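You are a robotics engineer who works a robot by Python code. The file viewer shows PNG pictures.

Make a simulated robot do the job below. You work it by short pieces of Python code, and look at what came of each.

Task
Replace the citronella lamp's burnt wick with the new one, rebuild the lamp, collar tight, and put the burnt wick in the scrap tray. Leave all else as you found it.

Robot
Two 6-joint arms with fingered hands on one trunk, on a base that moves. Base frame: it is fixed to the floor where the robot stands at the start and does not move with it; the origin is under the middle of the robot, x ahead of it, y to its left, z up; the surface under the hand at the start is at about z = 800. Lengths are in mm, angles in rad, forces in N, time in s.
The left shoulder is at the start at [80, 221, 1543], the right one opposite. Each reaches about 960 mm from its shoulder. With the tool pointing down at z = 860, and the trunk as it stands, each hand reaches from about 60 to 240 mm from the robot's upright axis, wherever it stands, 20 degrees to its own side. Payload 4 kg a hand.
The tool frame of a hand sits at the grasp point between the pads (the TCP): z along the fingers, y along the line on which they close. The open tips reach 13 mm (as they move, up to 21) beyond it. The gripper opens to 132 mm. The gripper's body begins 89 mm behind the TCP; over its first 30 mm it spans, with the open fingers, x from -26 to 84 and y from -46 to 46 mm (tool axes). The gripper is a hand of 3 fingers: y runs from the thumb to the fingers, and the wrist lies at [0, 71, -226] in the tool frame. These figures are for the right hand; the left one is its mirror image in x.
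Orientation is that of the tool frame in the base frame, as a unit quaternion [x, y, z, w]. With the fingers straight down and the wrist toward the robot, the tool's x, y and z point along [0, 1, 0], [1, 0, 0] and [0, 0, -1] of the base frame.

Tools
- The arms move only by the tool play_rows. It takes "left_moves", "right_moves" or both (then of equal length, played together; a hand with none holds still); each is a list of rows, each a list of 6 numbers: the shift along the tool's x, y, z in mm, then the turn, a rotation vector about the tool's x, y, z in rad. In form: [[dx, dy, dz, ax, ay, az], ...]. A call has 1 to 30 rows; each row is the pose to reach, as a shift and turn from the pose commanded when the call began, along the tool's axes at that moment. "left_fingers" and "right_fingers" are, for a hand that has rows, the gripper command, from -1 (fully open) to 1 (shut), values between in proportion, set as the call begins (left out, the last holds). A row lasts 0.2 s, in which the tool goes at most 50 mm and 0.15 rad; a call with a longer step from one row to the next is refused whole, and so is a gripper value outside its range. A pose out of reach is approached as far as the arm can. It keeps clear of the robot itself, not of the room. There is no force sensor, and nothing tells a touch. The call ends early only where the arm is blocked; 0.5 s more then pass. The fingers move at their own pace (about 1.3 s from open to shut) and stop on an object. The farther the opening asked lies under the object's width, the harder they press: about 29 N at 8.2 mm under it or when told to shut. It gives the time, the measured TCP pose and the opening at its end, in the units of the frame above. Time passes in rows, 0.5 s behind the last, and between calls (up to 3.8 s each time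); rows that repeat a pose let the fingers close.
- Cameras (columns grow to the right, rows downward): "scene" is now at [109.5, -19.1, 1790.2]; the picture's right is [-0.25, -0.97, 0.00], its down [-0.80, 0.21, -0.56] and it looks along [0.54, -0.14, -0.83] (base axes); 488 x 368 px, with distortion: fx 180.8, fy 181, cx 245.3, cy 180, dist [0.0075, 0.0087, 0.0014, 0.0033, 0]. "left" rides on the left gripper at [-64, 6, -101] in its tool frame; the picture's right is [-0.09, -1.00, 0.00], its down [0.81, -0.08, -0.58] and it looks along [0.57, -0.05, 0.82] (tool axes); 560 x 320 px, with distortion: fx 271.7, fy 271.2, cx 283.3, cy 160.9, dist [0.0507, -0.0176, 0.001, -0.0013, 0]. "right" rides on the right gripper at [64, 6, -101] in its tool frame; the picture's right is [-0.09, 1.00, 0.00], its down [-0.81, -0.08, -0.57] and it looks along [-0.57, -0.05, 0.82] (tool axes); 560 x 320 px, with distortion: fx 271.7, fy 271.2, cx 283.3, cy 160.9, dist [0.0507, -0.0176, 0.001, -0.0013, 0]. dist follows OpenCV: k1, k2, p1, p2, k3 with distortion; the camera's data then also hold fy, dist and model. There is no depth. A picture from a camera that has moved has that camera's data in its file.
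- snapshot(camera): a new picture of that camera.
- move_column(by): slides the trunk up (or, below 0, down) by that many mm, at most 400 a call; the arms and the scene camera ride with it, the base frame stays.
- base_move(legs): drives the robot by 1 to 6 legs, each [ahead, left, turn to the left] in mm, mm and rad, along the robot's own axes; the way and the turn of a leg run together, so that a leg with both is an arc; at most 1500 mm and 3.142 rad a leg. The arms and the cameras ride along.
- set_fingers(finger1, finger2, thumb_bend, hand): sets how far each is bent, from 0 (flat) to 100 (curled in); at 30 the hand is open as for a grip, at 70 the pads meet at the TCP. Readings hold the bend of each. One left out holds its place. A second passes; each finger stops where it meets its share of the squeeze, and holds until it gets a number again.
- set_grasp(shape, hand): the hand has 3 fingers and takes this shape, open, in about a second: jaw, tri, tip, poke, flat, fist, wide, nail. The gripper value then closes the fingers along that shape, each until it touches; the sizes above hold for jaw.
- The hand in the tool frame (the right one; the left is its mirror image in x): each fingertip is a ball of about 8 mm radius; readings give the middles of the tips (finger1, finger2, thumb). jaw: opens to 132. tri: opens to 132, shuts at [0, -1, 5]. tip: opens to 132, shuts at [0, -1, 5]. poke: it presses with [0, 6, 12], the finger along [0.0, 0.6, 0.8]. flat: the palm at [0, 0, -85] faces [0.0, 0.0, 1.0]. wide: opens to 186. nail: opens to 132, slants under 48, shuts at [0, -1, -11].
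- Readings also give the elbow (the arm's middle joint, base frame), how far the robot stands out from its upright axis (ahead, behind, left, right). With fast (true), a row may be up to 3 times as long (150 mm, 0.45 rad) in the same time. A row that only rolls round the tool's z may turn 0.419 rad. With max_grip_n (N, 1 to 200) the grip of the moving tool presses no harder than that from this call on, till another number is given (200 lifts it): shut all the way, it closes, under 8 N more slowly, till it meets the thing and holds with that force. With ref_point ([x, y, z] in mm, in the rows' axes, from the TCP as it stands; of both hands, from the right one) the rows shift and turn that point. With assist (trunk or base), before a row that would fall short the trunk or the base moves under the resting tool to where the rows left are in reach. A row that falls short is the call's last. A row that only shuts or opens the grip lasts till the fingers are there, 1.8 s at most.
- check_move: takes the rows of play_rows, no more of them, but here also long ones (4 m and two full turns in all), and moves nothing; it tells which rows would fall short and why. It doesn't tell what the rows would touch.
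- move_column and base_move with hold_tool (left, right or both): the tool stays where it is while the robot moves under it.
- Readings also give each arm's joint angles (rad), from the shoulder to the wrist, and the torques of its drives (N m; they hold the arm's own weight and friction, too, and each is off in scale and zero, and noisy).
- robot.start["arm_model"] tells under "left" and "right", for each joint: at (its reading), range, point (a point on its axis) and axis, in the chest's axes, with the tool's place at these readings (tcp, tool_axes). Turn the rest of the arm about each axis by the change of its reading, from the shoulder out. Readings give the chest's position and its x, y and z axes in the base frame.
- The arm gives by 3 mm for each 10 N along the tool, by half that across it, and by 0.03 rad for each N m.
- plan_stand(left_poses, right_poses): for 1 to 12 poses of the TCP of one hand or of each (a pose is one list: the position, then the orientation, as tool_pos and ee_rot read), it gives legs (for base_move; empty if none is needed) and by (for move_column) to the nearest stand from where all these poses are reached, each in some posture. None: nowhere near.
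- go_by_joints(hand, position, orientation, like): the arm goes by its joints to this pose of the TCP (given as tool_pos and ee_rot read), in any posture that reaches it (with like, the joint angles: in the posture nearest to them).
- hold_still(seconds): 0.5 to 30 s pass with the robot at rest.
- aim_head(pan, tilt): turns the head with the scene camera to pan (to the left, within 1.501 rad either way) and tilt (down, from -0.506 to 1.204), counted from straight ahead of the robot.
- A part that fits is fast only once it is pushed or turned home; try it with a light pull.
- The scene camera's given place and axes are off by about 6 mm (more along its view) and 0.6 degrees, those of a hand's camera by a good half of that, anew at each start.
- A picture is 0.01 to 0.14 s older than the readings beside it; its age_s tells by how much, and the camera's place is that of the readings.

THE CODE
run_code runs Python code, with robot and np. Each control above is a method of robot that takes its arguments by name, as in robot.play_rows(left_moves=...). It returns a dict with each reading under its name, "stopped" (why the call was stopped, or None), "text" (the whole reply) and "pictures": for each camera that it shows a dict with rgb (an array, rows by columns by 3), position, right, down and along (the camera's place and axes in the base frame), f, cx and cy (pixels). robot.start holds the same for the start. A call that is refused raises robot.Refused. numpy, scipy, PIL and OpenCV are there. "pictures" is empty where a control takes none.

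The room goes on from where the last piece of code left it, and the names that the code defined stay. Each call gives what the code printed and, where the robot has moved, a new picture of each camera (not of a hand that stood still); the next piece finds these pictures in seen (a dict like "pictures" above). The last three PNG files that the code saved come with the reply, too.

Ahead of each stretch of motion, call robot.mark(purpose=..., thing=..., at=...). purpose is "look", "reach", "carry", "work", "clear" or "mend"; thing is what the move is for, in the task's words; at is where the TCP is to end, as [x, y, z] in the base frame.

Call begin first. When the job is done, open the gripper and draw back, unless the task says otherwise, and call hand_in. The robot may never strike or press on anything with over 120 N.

Request:
begin()

```text
The code runs in /workdir/runs/start0.
time_s: 0.0
left_tool_pos: [641.3, 233.6, 962.1]
left_ee_rot: [0.707, 0.707, -0.001, -0.001]
left_grip_width: 132.1
left_shape: jaw
left_bend: [30.0, 30.0, 30.0]
left_fingertips: [[-12.1, 74.0, 5.7], [11.4, 74.4, 4.8], [0.2, -74.6, 3.5]]
left_joint angles: [0.019, 0.915, 0.0, 0.305, -0.014, -1.915, -0.019]
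left_joint torques: [1.21, 21.86, 0.18, 5.25, 0.2, -0.8, -0.04]
left_elbow: [398.3, 226.8, 1341.9]
right_tool_pos: [631.3, -256.4, 962.8]
right_ee_rot: [0.707, 0.708, -0.001, -0.001]
right_grip_width: 132.2
right_shape: jaw
right_bend: [30.0, 30.0, 30.0]
right_fingertips: [[11.7, 75.4, 5.9], [-12.2, 74.7, 5.0], [-0.5, -75.5, 3.7]]
right_joint angles: [0.059, 0.799, 0.0, 0.532, -0.042, -2.026, -0.063]
right_joint torques: [0.82, 21.0, -0.62, 6.67, 0.07, -0.49, -0.1]
right_elbow: [375.9, -237.3, 1308.1]
trunk travel left (down, up): [-796.0, 44.0]
robot x, y, heading: [1.5, 3.2, 0.002]
stands out: [768.0, 290.0, 294.0, 298.0]
chest position: [6.0, 0.9, 1543.9]
chest axes: [[1.0, 0.0, -0.0039], [0.0, 1.0, 0.0001], [0.0039, -0.0001, 1.0]]
head pan, tilt: [-0.257, 0.969]
at 0 s; pictures: scene, right, left
```

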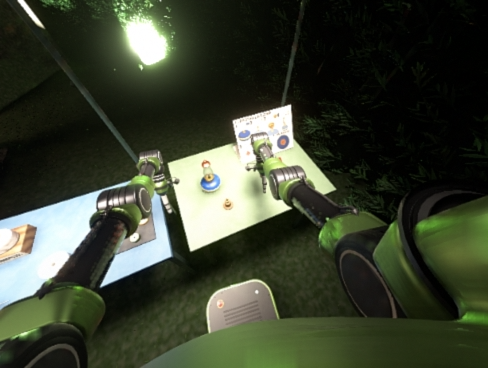

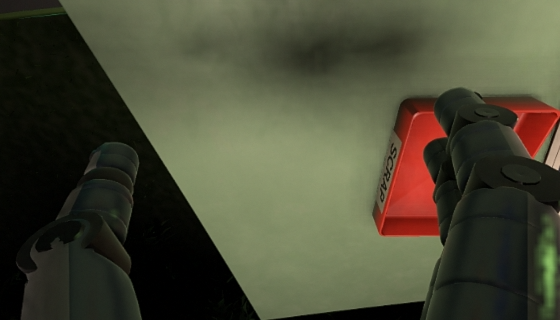

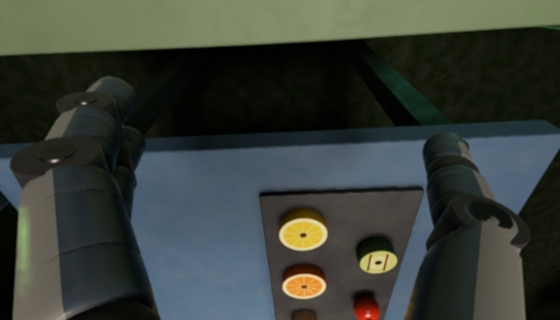

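```python
from PIL import Image
import cv2, json
print(robot.start.keys())
for k,v in robot.start['pictures'].items():
    print(k,{a:(b if a!='rgb' else b.shape) for a,b in v.items()})
print(robot.start['arm_model'])
def crop(p,box,s,name):
    im=Image.fromarray(p['rgb'] if isinstance(p,dict) else p).crop(box)
    im=im.resize((int(im.width*s),int(im.height*s)),Image.BICUBIC); im.save(name)
crop(robot.start['pictures']['scene'],(150,90,350,260),5,'a.png')
crop(robot.start['pictures']['scene'],(185,150,255,220),12,'b.png')
```

```text
dict_keys(['stopped', 'text', 'time_s', 'left_tool_pos', 'left_ee_rot', 'left_grip_width', 'left_shape', 'left_bend', 'left_fingertips', 'left_joint angles', 'left_joint torques', 'left_elbow', 'right_tool_pos', 'right_ee_rot', 'right_grip_width', 'right_shape', 'right_bend', 'right_fingertips', 'right_joint angles', 'right_joint torques', 'right_elbow', 'trunk travel left (down, up)', 'robot x, y, heading', 'stands out', 'chest position', 'chest axes', 'head pan, tilt', 'pictures', 'arm_model'])
scene {'position': array([ 109.5,  -19.1, 1790.2]), 'right': array([-2.542e-01, -9.672e-01,  9.000e-04]), 'down': array([-0.7995,  0.2096, -0.563 ]), 'along': array([ 0.5443, -0.1439, -0.8265]), 'f': 180.8, 'cx': 245.3, 'cy': 180.0, 'fy': 181.0, 'dist': array([0.0075, 0.0087, 0.0014, 0.0033, 0.    ]), 'model': 'radial', 'age_s': 0.048, 'rgb': (368, 488, 3)}
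right {'position': array([ 635.6, -193.2, 1063.7]), 'right': array([ 0.9958, -0.0914, -0.0018]), 'down': array([-0.0738, -0.8155,  0.5739]), 'along': array([-0.0539, -0.5714, -0.8189]), 'f': 271.7, 'cx': 283.3, 'cy': 160.9, 'fy': 271.2, 'dist': array([ 0.0507, -0.0176,  0.001 , -0.0013,  0.    ]), 'model': 'radial', 'age_s': 0.027, 'rgb': (320, 560, 3)}
left {'position': array([ 647.9,  169.1, 1063.4]), 'right': array([-0.9958, -0.0914,  0.0024]), 'down': array([-0.0733,  0.8138,  0.5764]), 'along': array([-0.0546,  0.5739, -0.8172]), 'f': 271.7, 'cx': 283.3, 'cy': 160.9, 'fy': 271.2, 'dist': array([ 0.0507, -0.0176,  0.001 , -0.0013,  0.    ]), 'model': 'radial', 'age_s': 0.029, 'rgb': (320, 560, 3)}
{'left': {'at': [0.01972, 0.91368, 0.0, 0.30456, -0.01344, -1.9141, -0.01972], 'range': [[-1.8675, 1.8675], [-1.15192, 2.16421], [0.0, 0.0], [0.03491, 2.56563], [-2.86234, 2.86234], [-2.00713, 2.00713], [-3.00197, 3.00197]], 'point': [[73.5, 221.0, 104.0], [73.9, 220.9, 0.4], [163.3, 222.7, -67.9], [394.7, 227.3, -197.3], [484.6, 229.0, -270.4], [703.2, 233.3, -349.8], [658.5, 233.3, -403.7]], 'axis': [[-0.0039, 0.0001, 1.0], [0.0198, -0.9998, 0.0002], [0.0, 0.0, 0.0], [0.0198, -0.9998, 0.0002], [-0.9397, -0.0185, 0.3416], [0.0152, -0.9998, -0.0124], [0.6381, 0.0001, 0.77]], 'slides': [False, False, False, False, False, False, False], 'tcp': [633.8, 233.3, -575.9], 'tool_axes': [[0.0, 1.0, -0.0001], [1.0, 0.0, 0.0062], [0.0062, -0.0001, -1.0]]}, 'right': {'at': [0.05864, 0.79884, 0.0, 0.5332, -0.04171, -2.0265, -0.06336], 'range': [[-1.8675, 1.8675], [-1.15192, 2.16421], [0.0, 0.0], [0.03491, 2.56563], [-2.86234, 2.86234], [-2.00713, 2.00713], [-3.00197, 3.00197]], 'point': [[73.5, -220.7, 104.1], [73.9, -220.7, 0.5], [154.7, -225.4, -77.7], [369.5, -238.0, -232.8], [467.0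, -243.7, -295.1], [692.8, -257.0, -349.2], [648.1, -257.0, -403.1]], 'axis': [[0.0039, -0.0001, -1.0], [-0.0586, -0.9983, -0.0002], [0.0, 0.0, 0.0], [-0.0586, -0.9983, -0.0002], [0.9709, -0.057, -0.2326], [-0.0489, -0.998, 0.0405], [-0.6379, 0.0, -0.7701]], 'slides': [False, False, False, False, False, False, False], 'tcp': [623.5, -257.0, -575.3], 'tool_axes': [[0.0001, 1.0, 0.0], [1.0, -0.0001, 0.0064], [0.0064, 0.0, -1.0]]}}
at 0 s; pictures: a.png, b.png
```

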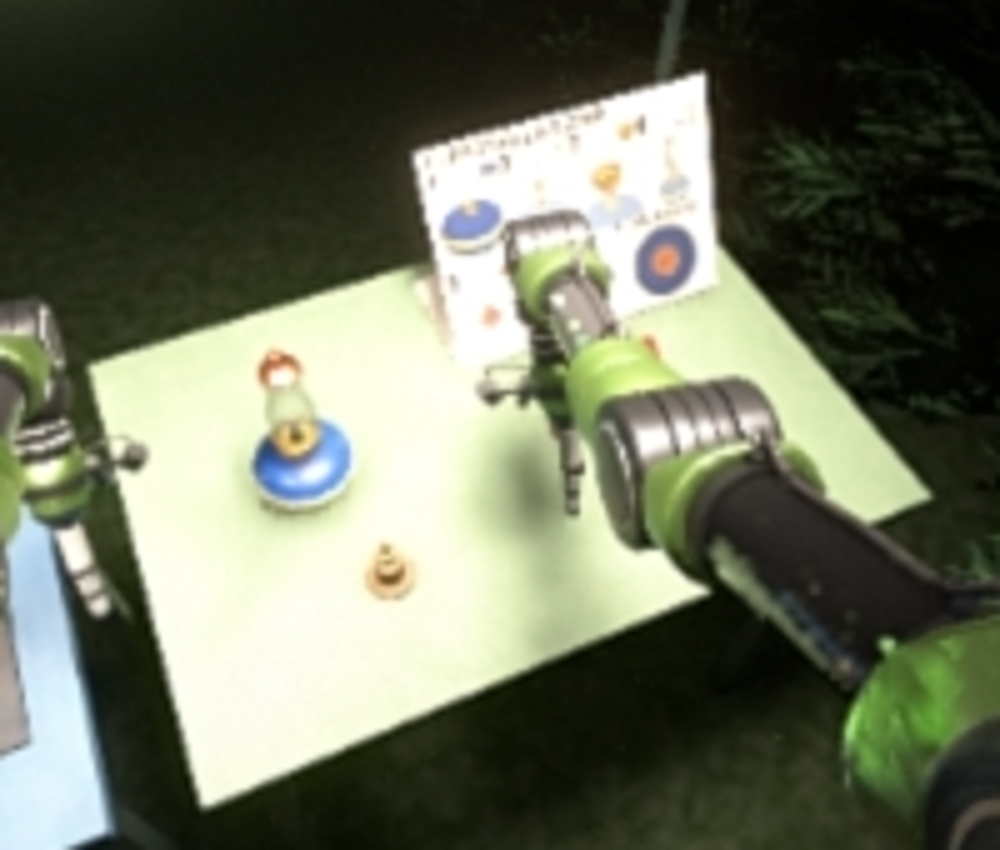

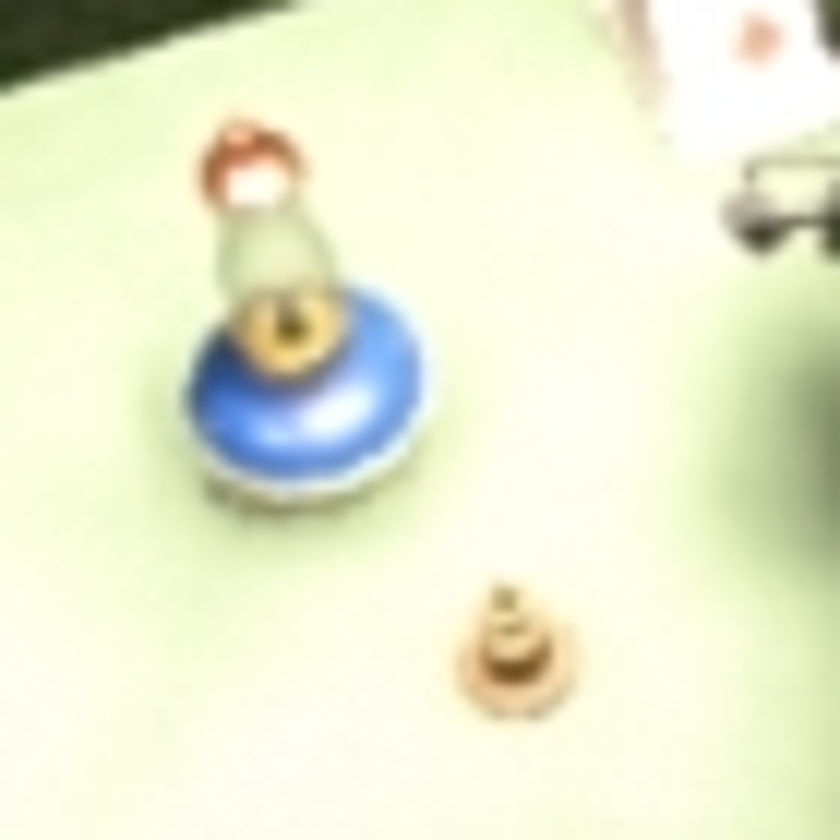

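```python
from scipy.spatial.transform import Rotation as Rot
def K(p): return np.array([[p['f'],0,p['cx']],[0,p.get('fy',p['f']),p['cy']],[0,0,1]])
def Rc(p): return np.array([p['right'],p['down'],p['along']]).T
def ray(p,u,v):
    n=cv2.undistortPoints(np.array([[[u,v]]],float),K(p),np.array(p['dist'],float))[0,0]
    d=Rc(p)@np.array([n[0],n[1],1.]); return np.array(p['position'],float),d/np.linalg.norm(d)
def onz(p,u,v,z):
    o,d=ray(p,u,v); return o+d*(z-o[2])/d[2]
def proj(p,X):
    X=np.atleast_2d(np.array(X,float)); c=(X-p['position'])@Rc(p)
    return cv2.projectPoints(c,np.zeros(3),np.zeros(3),K(p),np.array(p['dist'],float))[0][:,0]
def tri(obs):
    A=np.zeros((3,3));b=np.zeros(3)
    for p,u,v in obs:
        o,d=ray(p,u,v);M=np.eye(3)-np.outer(d,d);A+=M;b+=M@o
    X=np.linalg.solve(A,b); return X,[ (proj(p,X)[0]-[u,v]).round(1) for p,u,v in obs]
np.set_printoptions(precision=3,suppress=True,linewidth=150)
S0=robot.start['pictures']['scene']; R0=robot.start['pictures']['right']; L0=robot.start['pictures']['left']
def b2(u,v): return 185+u/12-.5,150+v/12-.5
def a2(u,v): return 150+u/5-.5,90+v/5-.5
print('holder',onz(S0,*b2(517,665),805), 'newtip',[onz(S0,*b2(505,595),z) for z in (830,850,870)])
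print('font',[onz(S0,*b2(305,385),z) for z in (830,850,870)])
print('collar',[onz(S0,*b2(290,335),z) for z in (860,880,900)])
print('cap',[onz(S0,*b2(250,165),z) for z in (960,980,1000,1020)])
for n,c in dict(t1=(90,367),t2=(203,806),t3=(932,495),card_l=(462,368),card_r=(716,285)).items(): print(n,onz(S0,*a2(*c),800))
print('cardtop',[onz(S0,*a2(414,152),z) for z in (950,1000,1050)],[onz(S0,*a2(706,72),z) for z in (950,1000,1050)])
for c in [(403,100),(378,235),(558,112)]: print('tray',onz(R0,*c,820))
print(onz(R0,60,0,800),onz(R0,260,319,800),onz(L0,0,55,800),onz(L0,559,25,800))
```

```text
holder [609.908 -41.093 805.   ] newtip [array([636.613, -42.494, 830.   ]), array([625.634, -42.007, 850.   ]), array([614.655, -41.52 , 870.   ])]
font [array([787.492,  35.765, 830.   ]), array([773.37 ,  34.622, 850.   ]), array([759.248,  33.479, 870.   ])]
collar [array([799.661,  37.039, 860.   ]), array([784.822,  35.832, 880.   ]), array([769.983,  34.625, 900.   ])]
cap [array([832.795,  35.483, 960.   ]), array([815.37 ,  34.168, 980.   ]), array([ 797.946,   32.853, 1000.   ]), array([ 780.521,   31.538, 1020.   ])]
t1 [1043.845  305.537  800.   ]
t2 [403.325 201.845 800.   ]
t3 [ 552.011 -734.036  800.   ]
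card_l [ 907.587 -204.948  800.   ]
card_r [ 967.342 -616.023  800.   ]
cardtop [array([1197.955, -207.803,  950.   ]), array([1133.181, -196.573, 1000.   ]), array([1068.408, -185.344, 1050.   ])] [array([1271.951, -693.072,  950.   ]), array([1202.774, -652.964, 1000.   ]), array([1133.597, -612.856, 1050.   ])]
tray [ 737.812 -303.731  820.   ]
tray [ 734.828 -495.439  820.   ]
tray [ 883.531 -330.082  820.   ]
[ 451.244 -200.063  800.   ] [ 538.796 -748.409  800.   ] [894.973 260.082 800.   ] [407.546 190.211 800.   ]
at 0 s; pictures: none, as the robot has not moved
```

```python
AM=robot.start['arm_model']
from scipy.optimize import least_squares
def fk(side,q,pts=False):
    m=AM[side];R=np.eye(3);t=np.zeros(3);P=[]
    for i in range(7):
        P.append(R@np.array(m['point'][i])+t)
        if i==2: continue
        a=np.array(m['axis'][i]);a=a/np.linalg.norm(a);p=np.array(m['point'][i])
        Ri=Rot.from_rotvec(a*(q[i]-m['at'][i])).as_matrix()
        t=R@(p-Ri@p)+t;R=R@Ri
    pos=R@np.array(m['tcp'])+t;Rt=R@np.array(m['tool_axes']).T
    return (pos,Rt,np.array(P)) if pts else (pos,Rt)
IDX=[0,1,3,4,5,6]
def ik(side,pos,R,chest,q0,head=0.):
    Rz=Rot.from_euler('z',head).as_matrix()
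    pl=Rz.T@(np.array(pos,float)-chest);Rl=Rz.T@R
    rg=np.array(AM[side]['range'])[IDX]
    def f(x):
        q=np.zeros(7);q[IDX]=x;p,Rt=fk(side,q)
        return np.r_[p-pl,200*Rot.from_matrix(Rt@Rl.T).as_rotvec()]
    x0=np.clip(np.array(q0)[IDX],rg[:,0]+1e-3,rg[:,1]-1e-3)
    s=least_squares(f,x0,bounds=(rg[:,0],rg[:,1]),max_nfev=60)
    q=np.zeros(7);q[IDX]=s.x;return q,np.linalg.norm(s.fun)
st=robot.start
for s in('left','right'):
    print(fk(s,st[s+'_joint angles'])[0]+st['chest position'],st[s+'_tool_pos'])
for z in (0,150,300): print(z,[onz(S0,*c,z).round() for c in [(242,280),(208,305),(272,295),(190,268),(178,262)]])
g=(255*(S0['rgb']/255.)**0.5).astype(np.uint8)
crop(g,(100,150,380,368),4,'a.png')
g=(255*(L0['rgb']/255.)**0.5).astype(np.uint8)
crop(g,(0,0,560,320),2,'b.png')
```

```text
[640.529 234.01  968.908] [641.3, 233.6, 962.1]
[ 629.277 -256.386  968.349] [631.3, -256.4, 962.8]
0 [array([282., -35.,   0.]), array([182., 276.,   0.]), array([ 115., -250.,    0.]), array([492., 394.,   0.]), array([570., 496.,   0.])]
150 [array([268., -34., 150.]), array([176., 251., 150.]), array([ 114., -231.,  150.]), array([460., 359., 150.]), array([531., 453., 150.])]
300 [array([253., -32., 300.]), array([170., 226., 300.]), array([ 114., -211.,  300.]), array([428., 325., 300.]), array([493., 410., 300.])]
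at 0 s; pictures: a.png, b.png
```

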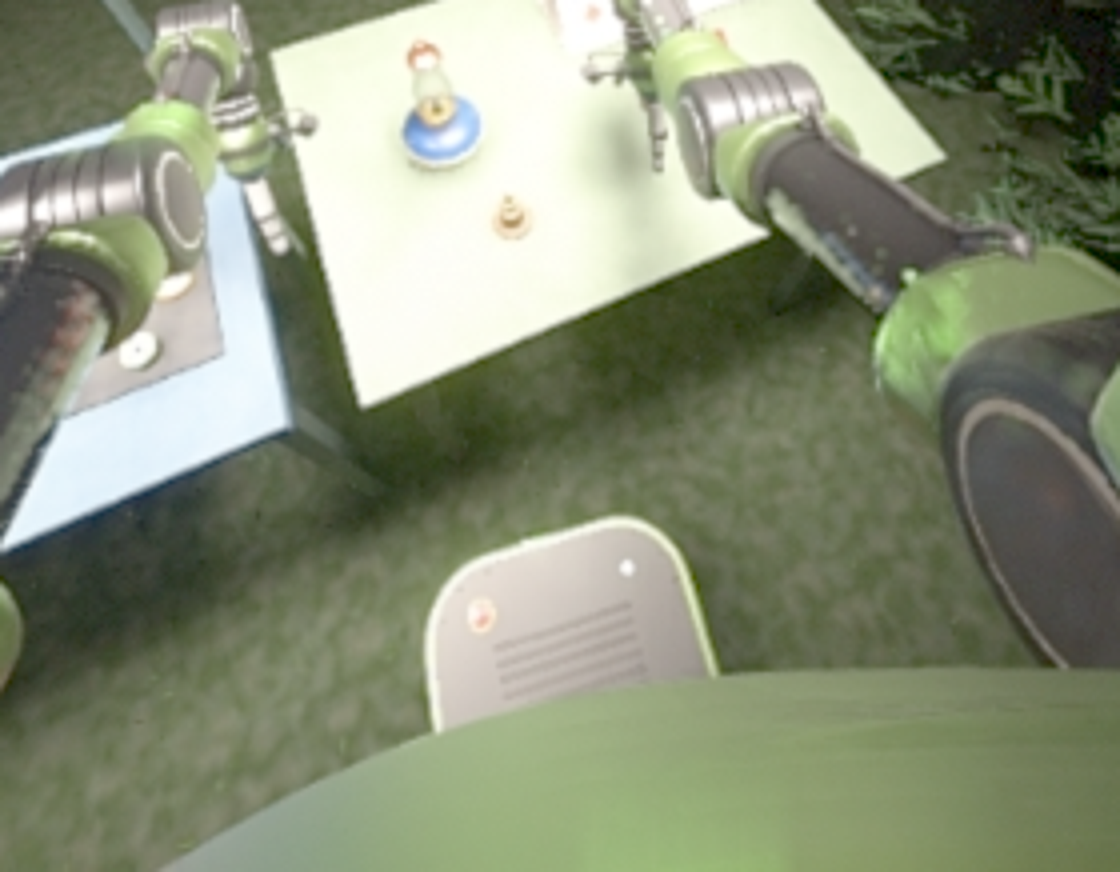

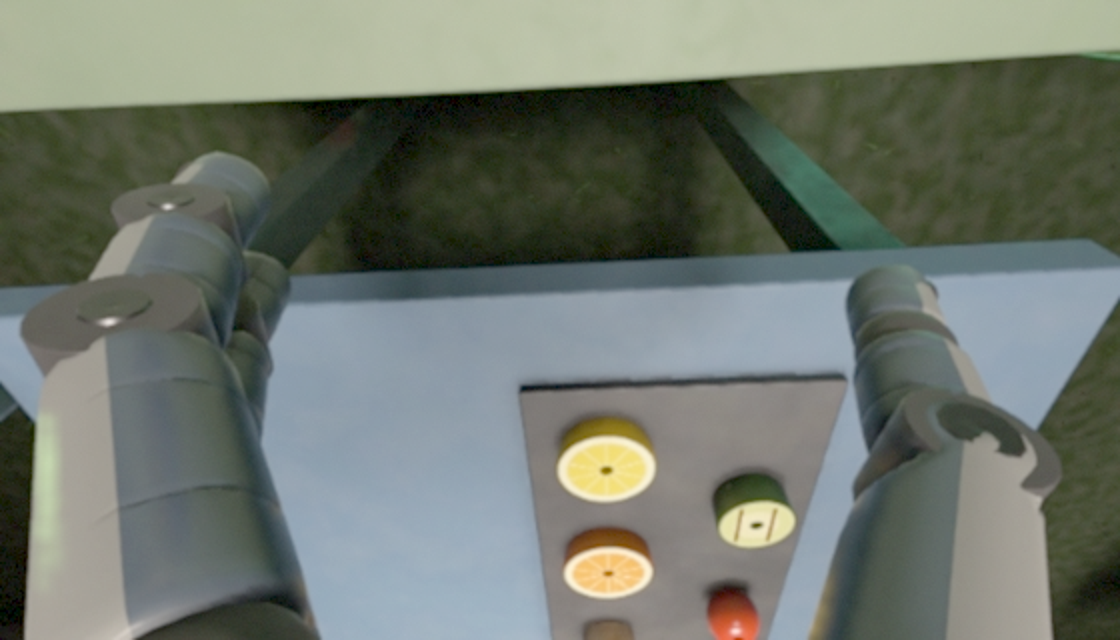

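```python
d2r=np.pi/180
def side(hand,yaw,p,roll=0):
    yaw*=d2r;p*=d2r
    z=np.array([np.cos(p)*np.cos(yaw),np.cos(p)*np.sin(yaw),-np.sin(p)]);up=np.array([np.sin(p)*np.cos(yaw),np.sin(p)*np.sin(yaw),np.cos(p)])
    x=up if hand=='right' else -up
    return np.array([x,np.cross(z,x),z]).T@Rot.from_euler('z',roll*d2r).as_matrix()
def down(psi):
    psi*=d2r;z=np.array([0,0,-1.]);y=np.array([np.cos(psi),np.sin(psi),0]);return np.array([np.cross(y,z),y,z]).T
def interp(p0,R0_,p1,R1,n):
    rv=Rot.from_matrix(R0_.T@R1).as_rotvec()
    return [(p0+(np.array(p1)-p0)*k/n,R0_@Rot.from_rotvec(rv*k/n).as_matrix()) for k in range(1,n+1)]
qr=np.array(st['right_joint angles']);ql=np.array(st['left_joint angles'])
for bx,dz in [(140,-150),(140,-250),(180,-200)]:
    ch=np.array([bx+6,0,1538+dz]);print('---',bx,dz)
    for z in (880,1015):
        q=qr.copy();out=[]
        for psi in range(0,-361,-20):
            q,e=ik('right',[772,34,z],down(psi),ch,q);out.append((psi,round(e),q[4:].round(1).tolist()))
        print(z,[o for o in out if o[0]%40==0])
    for nm,h,p,R in [('tray','right',[810,-410,860],down(-120)),('wick','right',[610,-41,850],down(-120)),('sidechim','right',[772,34,950],side('right',40,15)),('look','right',[760,-350,1050],side('right',-11,-12)),('font','left',[772,34,835],side('left',-50,25)),('lookL','left',[680,140,1006],side('left',-50,0))]:
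        q,e=ik(h,p,R,ch,[0,.9,0,1,0.5*(1 if h=='left' else -1),-.3,0]);print(nm,q.round(2),round(e))
```

```text
--- 140 -150
880 [(0, 6, [0.3, -1.9, 0.4]), (-40, 11, [0.6, -1.6, 0.9]), (-80, 41, [0.7, -1.3, 1.5]), (-120, 69, [0.6, -1.0, 2.1]), (-160, 85, [0.2, -0.8, 3.0]), (-200, 161, [0.5, -0.6, 3.0]), (-240, 33, [2.4, 1.4, 1.8]), (-280, 6, [2.6, 1.7, 2.3]), (-320, 26, [2.9, 2.0, 2.8]), (-360, 137, [2.9, 2.0, 3.0])]
1015 [(0, 30, [0.3, -2.0, 0.5]), (-40, 39, [0.6, -1.9, 1.1]), (-80, 69, [0.7, -1.6, 1.6]), (-120, 98, [0.5, -1.2, 2.3]), (-160, 113, [0.1, -1.1, 3.0]), (-200, 193, [0.4, -1.0, 3.0]), (-240, 298, [0.8, -0.8, 3.0]), (-280, 33, [2.6, 1.9, 2.2]), (-320, 42, [2.9, 2.0, 2.8]), (-360, 141, [2.9, 2.0, 3.0])]
tray [ 0.42  0.68  0.    0.89  0.69 -1.51  1.65] 0
wick [-0.32 -0.01  0.    1.87  0.46 -1.33  2.43] 0
sidechim [-0.14  0.14  0.    1.5   1.34 -1.29  0.3 ] 0
look [ 0.47 -0.1   0.    1.75  1.7  -0.98 -0.14] 0
font [ 0.03  0.3   0.    1.04  1.23 -1.57  0.06] 0
lookL [ 0.36  0.03  0.    1.62  1.6  -1.93  0.09] 0
--- 140 -250
880 [(0, 14, [0.3, -2.0, 0.4]), (-40, 33, [0.6, -1.8, 1.0]), (-80, 63, [0.7, -1.5, 1.6]), (-120, 92, [0.5, -1.2, 2.3]), (-160, 108, [0.1, -1.0, 3.0]), (-200, 187, [0.4, -0.9, 3.0]), (-240, 286, [0.9, -0.6, 3.0]), (-280, 27, [2.6, 1.9, 2.2]), (-320, 29, [2.9, 2.0, 2.8]), (-360, 138, [2.9, 2.0, 3.0])]
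1015 [(0, 77, [0.3, -2.0, 0.6]), (-40, 49, [0.6, -2.0, 1.2]), (-80, 79, [0.7, -1.7, 1.8]), (-120, 107, [0.5, -1.4, 2.4]), (-160, 123, [0.1, -1.3, 3.0]), (-200, 206, [0.2, -1.2, 3.0]), (-240, 320, [0.5, -1.1, 3.0]), (-280, 49, [2.6, 2.0, 2.1]), (-320, 87, [2.9, 2.0, 2.7]), (-360, 161, [2.9, 2.0, 3.0])]
tray [ 0.42  0.69  0.    1.16  0.7  -1.73  1.83] 0
wick [-0.32  0.08  0.    2.08  0.44 -1.59  2.56] 0
sidechim [-0.14  0.17  0.    1.75  1.28 -1.37  0.59] 0
look [ 0.47 -0.06  0.    2.01  1.5  -0.97  0.21] 0
font [ 0.03  0.25  0.    1.41  1.25 -1.68  0.36] 0
lookL [ 0.36  0.06  0.    1.88  1.7  -1.9   0.4 ] 0
--- 180 -200
880 [(0, 26, [0.3, -2.0, 0.4]), (-40, 46, [0.6, -1.8, 1.0]), (-80, 76, [0.7, -1.5, 1.6]), (-120, 105, [0.5, -1.1, 2.3]), (-160, 121, [0.2, -1.0, 3.0]), (-200, 193, [0.4, -0.9, 3.0]), (-240, 284, [1.0, -0.5, 3.0]), (-280, 38, [2.6, 1.9, 2.3]), (-320, 39, [2.9, 2.0, 2.9]), (-360, 146, [2.9, 2.0, 3.0])]
1015 [(0, 83, [0.3, -2.0, 0.6]), (-40, 69, [0.6, -2.0, 1.2]), (-80, 100, [0.7, -1.7, 1.7]), (-120, 127, [0.5, -1.4, 2.4]), (-160, 143, [0.1, -1.3, 3.0]), (-200, 220, [0.3, -1.2, 3.0]), (-240, 326, [0.6, -1.1, 3.0]), (-280, 67, [2.6, 2.0, 2.1]), (-320, 95, [2.9, 2.0, 2.8]), (-360, 169, [2.9, 2.0, 3.0])]
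tray [ 0.45  0.56  0.    1.25  0.7  -1.71  1.78] 0
wick [-0.36 -0.07  0.    2.09  0.42 -1.45  2.53] 0
sidechim [-0.15  0.04  0.    1.76  1.3  -1.32  0.47] 0
look [ 0.53 -0.18  0.    1.98  1.62 -1.03  0.04] 0
font [ 0.04  0.15  0.    1.41  1.24 -1.65  0.25] 0
lookL [ 0.4  -0.06  0.    1.87  1.67 -1.96  0.26] 0
at 0 s; pictures: none, as the robot has not moved
```

```python
ch=np.array([146,0,1388.])
for psi in (-40,-80,-120,-160,-200,-240):
  for q0 in ([0,.5,0,1,.5,-1,1.5],[0,.5,0,1,-.5,-1,-1.5]):
    q,e=ik('right',[772,34,880],down(psi),ch,q0);print(psi,q.round(2),round(e,1),fk('right',q)[0]+ch)
```

```text
-40 [-0.33  0.83  0.    0.68  0.61 -1.86  1.11] 0.0 [772.  34. 880.]
-40 [-0.33  0.83  0.    0.68  0.61 -1.86  1.11] 0.0 [772.  34. 880.]
-80 [-0.32  0.62  0.    1.06  0.69 -1.56  1.75] 0.0 [772.  34. 880.]
-80 [-0.32  0.62  0.    1.06 -2.45  1.56 -1.39] 0.0 [772.  34. 880.]
-120 [-0.36  0.48  0.    1.28  0.45 -1.23  2.42] 0.0 [772.  34. 880.]
-120 [-0.58  0.39  0.    1.35 -0.26 -0.97 -3.  ] 134.4 [757.564  71.51  864.593]
-160 [-0.39  0.43  0.    1.35  0.13 -1.08  3.  ] 36.8 [777.43   24.065 877.884]
-160 [-0.45  0.44  0.    1.35 -0.09 -1.1  -3.  ] 5.3 [771.41   35.538 879.763]
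-200 [-0.25  0.36  0.    1.34  0.34 -0.89  3.  ] 164.5 [795.394  -7.833 855.853]
-200 [-0.52  0.51  0.    1.24 -0.53 -1.3  -2.25] 0.0 [772.  34. 880.]
-240 [-0.55  0.66  0.    0.98  2.44  1.65  1.54] 0.0 [772.  34. 880.]
-240 [-0.55  0.66  0.    0.98 -0.7  -1.65 -1.6 ] 0.0 [772.  34. 880.]
at 0 s; pictures: none, as the robot has not moved
```

```python
def ik(hand,pos,R,chest,q0,head=0.):
    Rz=Rot.from_euler('z',head).as_matrix()
    pl=Rz.T@(np.array(pos,float)-chest);Rl=Rz.T@R
    rg=np.array(AM[hand]['range']);q=np.array(q0,float).copy()
    def f(q):
        p,Rt=fk(hand,q);return np.r_[p-pl,200*Rot.from_matrix(Rt@Rl.T).as_rotvec()]
    for it in range(60):
        e=f(q)
        if np.linalg.norm(e)<.05:break
        J=np.array([(f(q+1e-4*np.eye(7)[i])-e)/1e-4 for i in IDX]).T
        dq=-np.linalg.solve(J.T@J+25*np.eye(6),J.T@e);dq*=min(1,.3/np.abs(dq).max())
        q[IDX]+=dq;q=np.clip(q,rg[:,0]-.03,rg[:,1]+.03)
    return q,np.linalg.norm(f(q))
last=dict(robot.start);CMD={}
def meas(h,r=None):
    r=r or last
    return np.array(r[h+'_tool_pos'],float),Rot.from_quat(r[h+'_ee_rot']).as_matrix()
for h in('left','right'):CMD[h]=meas(h)
def path(h,wps,v=40,w=.12,start=None):
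    p,R=start or CMD[h];out=[]
    for wp in wps:
        p1=np.array(wp[0],float);R1=wp[1] if wp[1] is not None else R
        vv=wp[2] if len(wp)>2 else v
        n=max(1,int(np.ceil(max(np.linalg.norm(p1-p)/vv,Rot.from_matrix(R.T@R1).magnitude()/w)-1e-6)))
        out+=interp(p,R,p1,R1,n);p,R=p1,R1
    return out
def rows(h,ps):
    p,R=CMD[h];return [np.r_[R.T@(a-p),Rot.from_matrix(R.T@b).as_rotvec()].tolist() for a,b in ps]
def sim(h,ps,every=1):
    q=np.array(last[h+'_joint angles']);ch=np.array(last['chest position'])-[0,0,6];hd=last['robot x, y, heading'][2];mx=0;me=0;Q=[]
    for p,R in ps:
        q2,e=ik(h,p,R,ch,q,hd);mx=max(mx,np.abs(q2-q).max());me=max(me,e);q=q2;Q.append(q)
    Q=np.array(Q);print(h,len(ps),'rows err',round(me,1),'maxstep',round(mx,2),'end',q.round(2),'\n   min',Q.min(0).round(2),'max',Q.max(0).round(2))
def show(r,hands=('left','right')):
    print('t',r['time_s'],'stopped',r['stopped'])
    for h in hands:
        p,R=meas(h,r);print(h,p,'dp',(p-CMD[h][0]).round(1),'dr',Rot.from_matrix(R@CMD[h][1].T).as_rotvec().round(3),'w',r[h+'_grip_width'],'bend',r[h+'_bend'],'\n  q',r[h+'_joint angles'],'tq',r[h+'_joint torques'])
LOG=[]
def play(left=None,right=None,lf=None,rf=None,quiet=False,**kw):
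    global last
    n=max(len(left or []),len(right or []))
    P={h:list(ps)+[ps[-1]]*(n-len(ps)) for h,ps in(('left',left),('right',right)) if ps}
    nch=int(np.ceil(n/30));sz=int(np.ceil(n/nch))
    for i in range(0,n,sz):
        a=dict(kw)
        for h in P:a[h+'_moves']=rows(h,P[h][i:i+sz])
        if lf is not None:a['left_fingers']=lf
        if rf is not None:a['right_fingers']=rf
        r=robot.play_rows(**a);last=r;LOG.append(r)
        for h in P:CMD[h]=P[h][i:i+sz][-1]
        if r['stopped']:print(r['text']);break
    if not quiet:show(r,list(P))
    return r
def resync():
    for h in('left','right'):CMD[h]=meas(h)
off=np.array([-140,0,150.])
pr=path('right',[(np.array([755,-350,1050])+off,side('right',-11,-12))],w=.14)
pl=path('left',[(np.array([657,114,1006])+off,side('left',-35,0))],w=.14)
sim('right',pr);sim('left',pl)
print(robot.check_move(right_moves=rows('right',pr))['text']);print(robot.check_move(left_moves=rows('left',pl))['text'])
```

```text
right 17 rows err 33.7 maxstep 0.28 end [ 0.48 -0.11  0.    1.76  1.7  -0.99 -0.14] 
   min [ 0.11 -0.11  0.    0.82  0.05 -2.04 -0.14] max [ 0.55  0.68  0.    1.77  1.7  -0.99  0.17]
left 13 rows err 55.2 maxstep 0.44 end [ 0.26 -0.21  0.    1.87  1.57 -1.57  0.09] 
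   min [ 0.05 -0.21  0.    0.74  0.11 -2.04 -0.01] max [ 0.3   0.71  0.    1.87  1.57 -1.57  0.26]
right hand would fall short: row 1, 2, 3, 4, 5, 6, 7, 8, 9, 10, 11, 12, 13, 14, 15, 16, 17 (row 1: joint 5 at its end (1 is at the shoulder); short by 15.0 mm and 0.122 rad; another posture of the arm reaches the last pose; with assist the robot looks for a place from which the rows are in reach)
right fingertips at the last pose, as now bent (base frame): [[599.0, -424.0, 1215.0], [604.0, -425.0, 1191.0], [630.0, -278.0, 1203.0]]
left hand would fall short: row 1, 2, 3, 4, 5, 6, 7, 8, 9, 10, 11, 12, 13 (row 1: joint 5 at its end (1 is at the shoulder); short by 15.0 mm and 0.087 rad; another posture of the arm reaches the last pose; with assist the robot looks for a place from which the rows are in reach)
left fingertips at the last pose, as now bent (base frame): [[559.0, 171.0, 1170.0], [559.0, 171.0, 1146.0], [473.0, 50.0, 1158.0]]
at 0 s; pictures: scene
```

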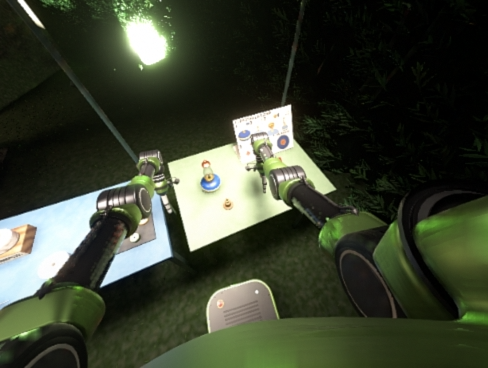

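```python
def chest():
    return np.array(last['chest position'])-[0,0,6],last['robot x, y, heading'][2]
def fkw(h,q):
    ch,hd=chest();Rz=Rot.from_euler('z',hd).as_matrix();p,R=fk(h,q);return Rz@p+ch,Rz@R
def jpath(h,p1,R1,qseed=None,v=42,w=.13,lift=0):
    ch,hd=chest();q0=np.array(last[h+'_joint angles'])
    q1,e=ik(h,p1,R1,ch,q0 if qseed is None else qseed,hd);assert e<1,(e,q1)
    a,A=fkw(h,q0);dp=CMD[h][0]-a;dr=Rot.from_matrix(CMD[h][1]@A.T).as_rotvec()
    for n in range(2,90):
        out=[]
        for k in range(n+1):
            s=k/n;p,R=fkw(h,q0+(q1-q0)*s);out.append((p+dp*(1-s)+[0,0,lift*np.sin(np.pi*s)],Rot.from_rotvec(dr*(1-s)).as_matrix()@R))
        if all(np.linalg.norm(x[0]-y[0])<v and Rot.from_matrix(x[1].T@y[1]).magnitude()<w for x,y in zip(out,out[1:])):break
    out[-1]=(np.array(p1,float),R1);return out[1:]
pr=jpath('right',np.array([755,-350,1050])+off,side('right',-11,-12),[.48,-.11,0,1.76,1.7,-1,-.14])
pl=jpath('left',np.array([657,114,1006])+off,side('left',-35,0),[.26,-.21,0,1.87,1.57,-1.57,.09])
print(np.array([np.r_[p,R[:,2]] for p,R in pr]).round(2));print(np.array([np.r_[p,R[:,2]] for p,R in pl]).round(2))
print(robot.check_move(right_moves=rows('right',pr))['text']);print(robot.check_move(left_moves=rows('left',pl))['text'])
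```

```text
[[ 638.92 -247.07  950.69    0.08    0.08   -0.99]
 [ 647.12 -238.27  942.36    0.16    0.16   -0.97]
 [ 655.66 -230.38  937.83    0.25    0.23   -0.94]
 [ 664.26 -223.74  937.05    0.34    0.29   -0.9 ]
 [ 672.63 -218.67  939.92    0.43    0.33   -0.84]
 [ 680.44 -215.41  946.27    0.51    0.37   -0.78]
 [ 687.37 -214.17  955.88    0.6     0.39   -0.7 ]
 [ 693.1  -215.09  968.47    0.67    0.4    -0.62]
 [ 697.31 -218.24  983.73    0.75    0.39   -0.54]
 [ 699.73 -223.66 1001.32    0.81    0.38   -0.45]
 [ 700.09 -231.29 1020.86    0.87    0.35   -0.36]
 [ 698.18 -241.04 1041.94    0.91    0.31   -0.27]
 [ 693.85 -252.74 1064.17    0.95    0.25   -0.18]
 [ 686.99 -266.19 1087.15    0.98    0.19   -0.1 ]
 [ 677.54 -281.15 1110.46    0.99    0.13   -0.02]
 [ 665.51 -297.33 1133.74    1.      0.05    0.05]
 [ 650.98 -314.42 1156.63    0.99   -0.02    0.11]
 [ 634.08 -332.09 1178.81    0.98   -0.1     0.16]
 [ 615.   -350.   1200.      0.96   -0.19    0.21]]
[[ 642.47  219.56  946.31    0.05   -0.09   -1.  ]
 [ 643.15  205.8   934.36    0.11   -0.17   -0.98]
 [ 643.18  192.49  926.35    0.17   -0.24   -0.95]
 [ 642.39  179.83  922.35    0.23   -0.32   -0.92]
 [ 640.62  167.97  922.37    0.3    -0.38   -0.88]
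 [ 637.68  157.05  926.39    0.36   -0.44   -0.82]
 [ 633.43  147.19  934.36    0.43   -0.49   -0.76]
 [ 627.69  138.49  946.16    0.49   -0.53   -0.69]
 [ 620.34  131.    961.66    0.55   -0.56   -0.62]
 [ 611.25  124.79  980.69    0.61   -0.59   -0.54]
 [ 600.33  119.87 1003.05    0.66   -0.6    -0.45]
 [ 587.51  116.24 1028.5     0.7    -0.61   -0.37]
 [ 572.76  113.88 1056.8     0.74   -0.61   -0.28]
 [ 556.07  112.76 1087.67    0.77   -0.61   -0.18]
 [ 537.46  112.82 1120.83    0.8    -0.59   -0.09]
 [ 517.    114.   1156.      0.82   -0.57    0.  ]]
every row is in reach
right fingertips at the last pose, as now bent (base frame): [[599.0, -424.0, 1215.0], [604.0, -425.0, 1191.0], [630.0, -278.0, 1203.0]]
every row is in reach
left fingertips at the last pose, as now bent (base frame): [[559.0, 171.0, 1170.0], [559.0, 171.0, 1146.0], [473.0, 50.0, 1158.0]]
at 0 s; pictures: scene
```

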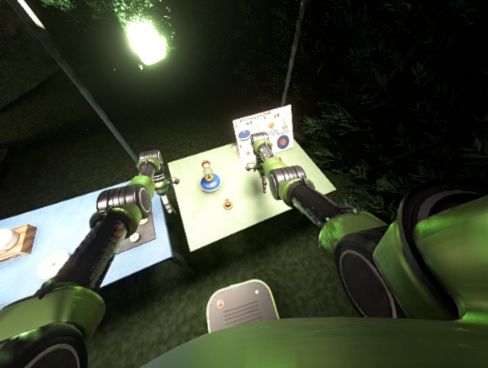

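```python
robot.mark(purpose='look',thing='the instruction card and the lamp',at=[755,-350,1050])
r=play(left=pl,right=pr)
if not r['stopped']:
    r=robot.base_move(legs=[[140,0,0]]);print(r['stopped'],r['robot x, y, heading'])
    r=robot.move_column(by=-150);last=r;print(r['text']);resync()
```

```text
t 5.2 stopped None
left [ 513.2  114.4 1157.9] dp [-3.8  0.4  1.9] dr [ 0.003 -0.001 -0.001] w 132.1 bend [30.0, 30.0, 30.0] 
  q [0.274, -0.222, 0.0, 1.873, 1.571, -1.585, 0.079] tq [1.61, 3.09, 0.01, 6.5, 1.22, -0.24, -0.21]
right [ 610.9 -352.4 1201.8] dp [-4.1 -2.4  1.8] dr [ 0.002 -0.001 -0.006] w 132.2 bend [30.0, 30.0, 30.0] 
  q [0.483, -0.117, 0.0, 1.766, 1.716, -0.991, -0.148] tq [0.0, 7.04, -0.92, 8.22, 0.76, -0.08, -0.11]
None [139.1, -0.3, 0.001]
time_s: 9.8
left_tool_pos: [652.9, 114.9, 1008.5]
left_ee_rot: [0.214, 0.674, -0.213, 0.675]
left_grip_width: 132.1
left_shape: jaw
left_bend: [30.0, 30.0, 30.0]
left_fingertips: [[-12.1, 74.0, 5.7], [11.4, 74.4, 4.8], [0.2, -74.6, 3.5]]
left_joint angles: [0.276, -0.222, 0.0, 1.876, 1.573, -1.587, 0.08]
left_joint torques: [1.05, 4.02, 0.02, 6.46, 1.26, -0.16, -0.2]
left_elbow: [175.0, 209.9, 1018.1]
right_tool_pos: [752.1, -350.7, 1053.6]
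right_ee_rot: [0.626, -0.062, 0.774, 0.075]
right_grip_width: 132.2
right_shape: jaw
right_bend: [30.0, 30.0, 30.0]
right_fingertips: [[11.7, 75.4, 5.9], [-12.2, 74.7, 5.0], [-0.5, -75.5, 3.7]]
right_joint angles: [0.483, -0.117, 0.0, 1.768, 1.714, -0.991, -0.147]
right_joint torques: [1.37, 6.58, -0.24, 7.4, 0.84, -0.16, -0.18]
right_elbow: [215.4, -217.8, 1017.5]
trunk travel left (down, up): [-646.0, 194.0]
robot x, y, heading: [139.1, -0.3, 0.001]
stands out: [641.0, 290.0, 351.0, 437.0]
chest position: [141.6, -1.6, 1393.4]
chest axes: [[1.0, 0.0012, -0.0015], [-0.0012, 1.0, 0.0002], [0.0015, -0.0002, 1.0]]
head pan, tilt: [-0.257, 0.969]
at 10 s; pictures: scene, right, left
```

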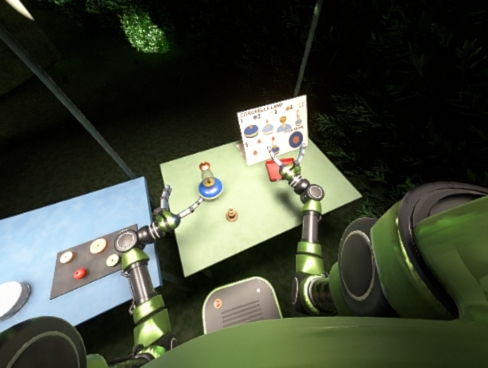

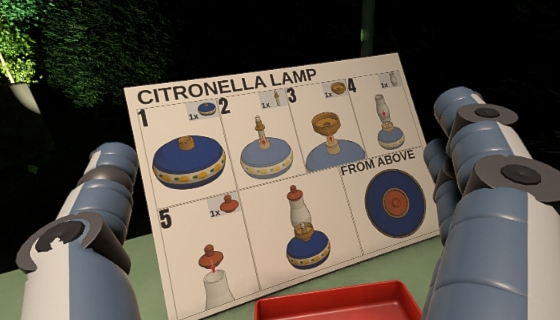

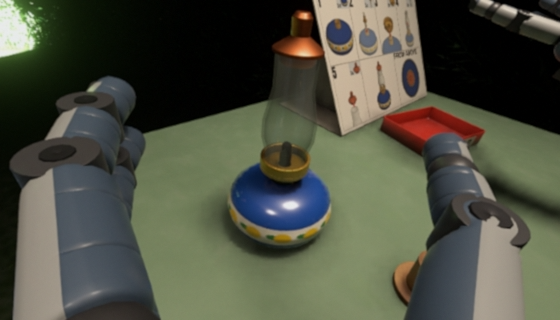

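```python
S1,R1,L1=seen['scene'],seen['right'],seen['left']
def gam(p,g=.7): return (255*(p['rgb']/255.)**g).astype(np.uint8)
crop(gam(R1),(130,60,440,200),5,'a.png')
crop(gam(R1),(150,150,440,320),5,'b.png')
crop(gam(L1),(200,0,360,260),5,'c.png')
```

```text
at 10 s; pictures: a.png, b.png, c.png
```

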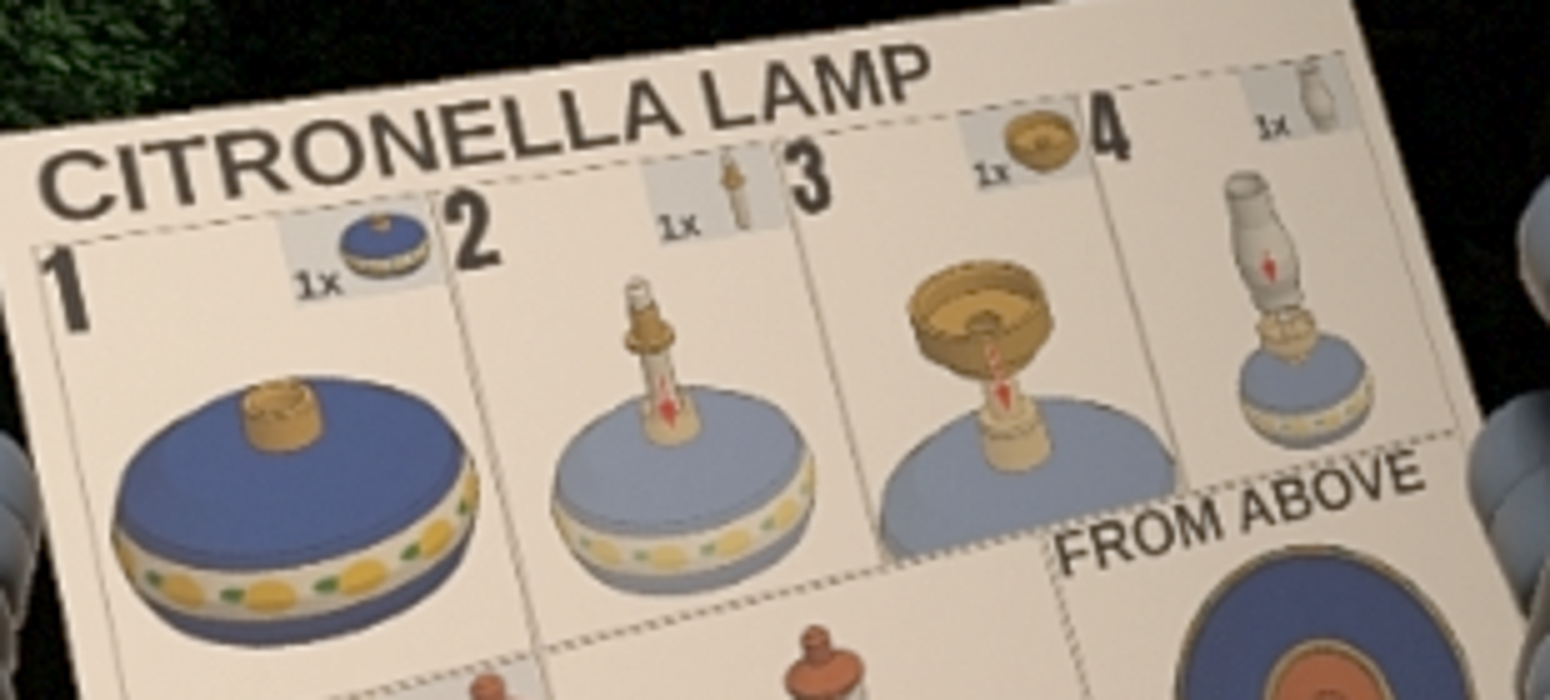

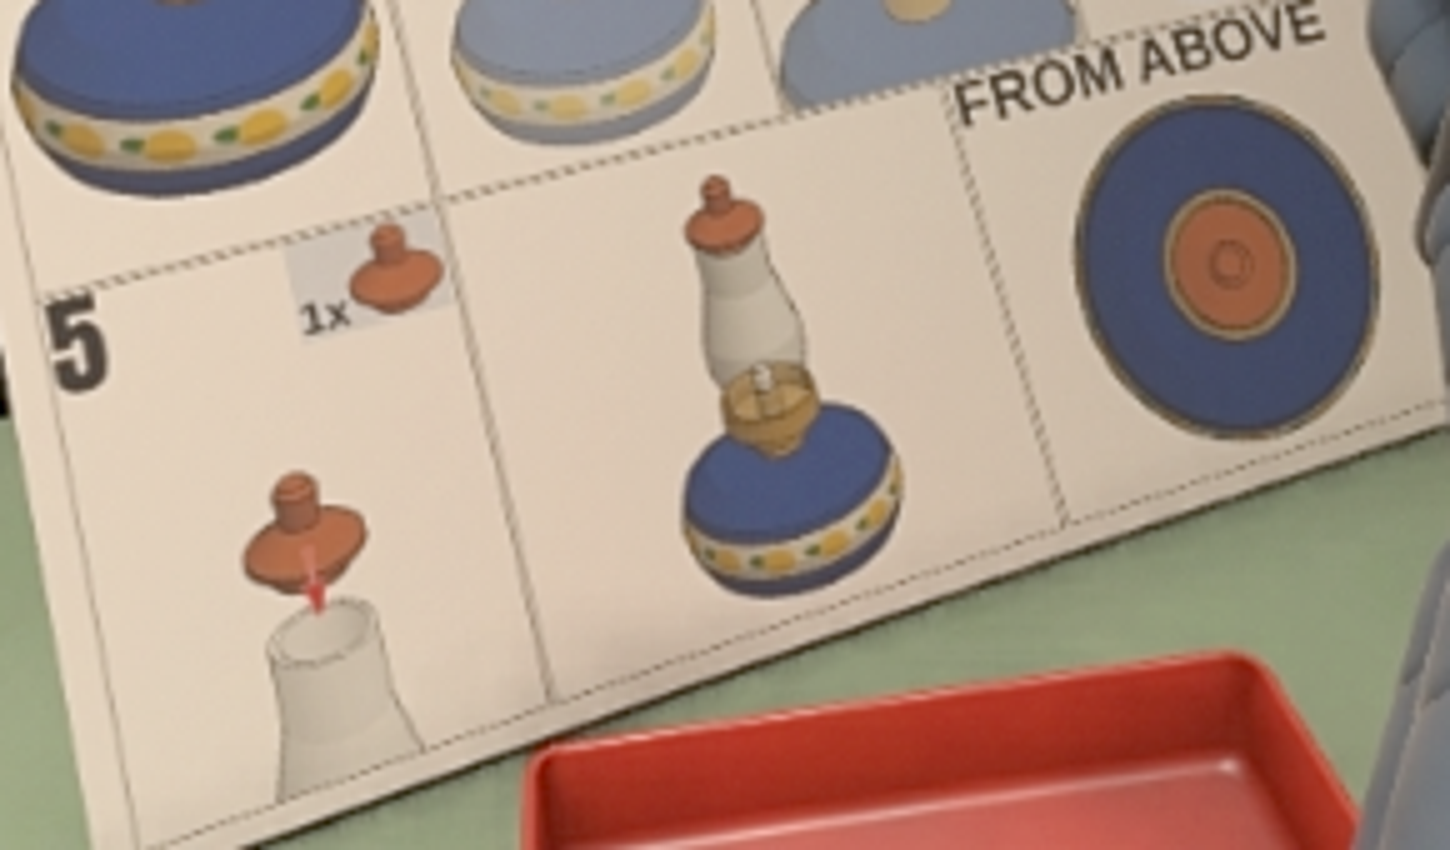

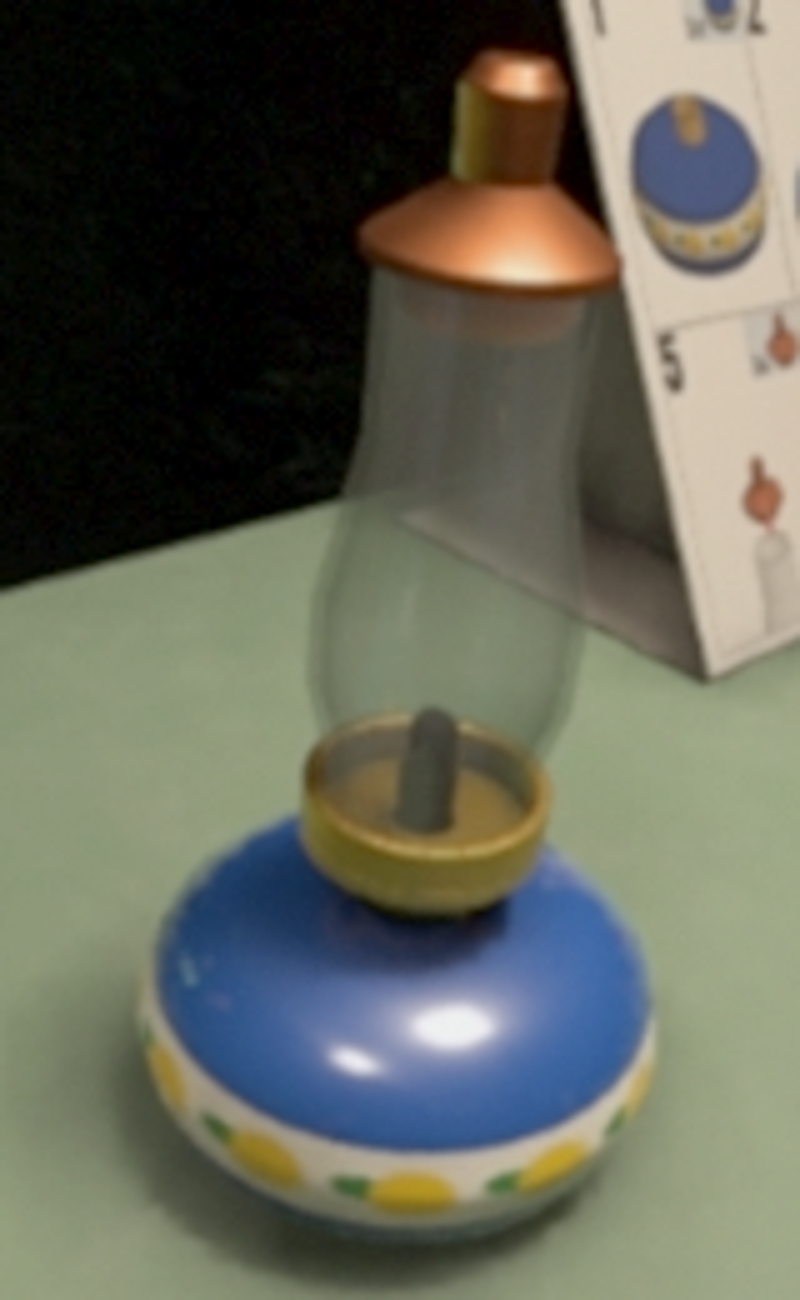

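```python
def cp(box0,s): return lambda u,v:(box0[0]+u/s-.5,box0[1]+v/s-.5)
c=cp((200,0),5)
print(L1['position'],L1['along'])
crop(gam(S1,1),(190,150,250,230),12,'a.png')
for nm,uv in dict(knobtop=(515,62),wicktip=(435,718),collartop=(427,785),wickbase=(425,820)).items():
    o,d=ray(L1,*c(*uv));print(nm,np.degrees(np.arctan2(d[1],d[0])).round(2),[(D,(o+d*D/np.hypot(*d[:2])).round(1)) for D in (240,250,260)])
def width(p,a,b,D):
    o,d1=ray(p,*a);o,d2=ray(p,*b);a1=np.arctan2(d1[1],d1[0]);a2_=np.arctan2(d2[1],d2[0]);h=abs(a1-a2_)/2
    z=[o[2]+d[2]/np.hypot(*d[:2])*D*np.cos(h) for d in(d1,d2)]
    return 'az %.2f dia %.1f z %.1f %.1f'%(np.degrees(a1+a2_)/2,2*D*np.sin(h),*z)
for nm,a,b in [('knob',(455,130),(562,135)),('cap',(358,240),(620,268)),('neck',(370,300),(597,320)),('neck2',(362,420),(583,440)),('bulge',(308,650),(583,660)),('collar',(303,790),(550,800)),('font',(138,1010),(656,1040)),('ferrule',(398,800),(453,805))]:
    print(nm,width(L1,c(*a),c(*b),250))
```

```text
[ 573.4  177.6 1075.3] [ 0.64  -0.512 -0.574]
knobtop -39.14 [(240, array([ 759.6,   26.1, 1048.8])), (250, array([ 767.3,   19.8, 1047.7])), (260, array([ 775.1,   13.5, 1046.5]))]
wicktip -38.96 [(240, array([760. ,  26.7, 929.9])), (250, array([767.8,  20.4, 923.9])), (260, array([775.6,  14.1, 917.8]))]
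collartop -38.94 [(240, array([760.1,  26.8, 913.1])), (250, array([767.8,  20.5, 906.4])), (260, array([775.6,  14.2, 899.6]))]
wickbase -39.04 [(240, array([759.8,  26.4, 904. ])), (250, array([767.6,  20.1, 896.8])), (260, array([775.3,  13.8, 889.7]))]
knob az -39.20 dia 17.6 z 1037.1 1038.1
cap az -38.99 dia 45.5 z 1018.8 1019.1
neck az -39.02 dia 40.3 z 1009.0 1010.0
neck2 az -39.14 dia 41.4 z 987.5 988.5
bulge az -39.07 dia 56.7 z 938.6 943.6
collar az -38.94 dia 54.7 z 903.3 908.2
font az -38.69 dia 126.5 z 843.6 852.6
ferrule az -38.97 dia 12.4 z 901.6 901.9
at 10 s; pictures: a.png
```

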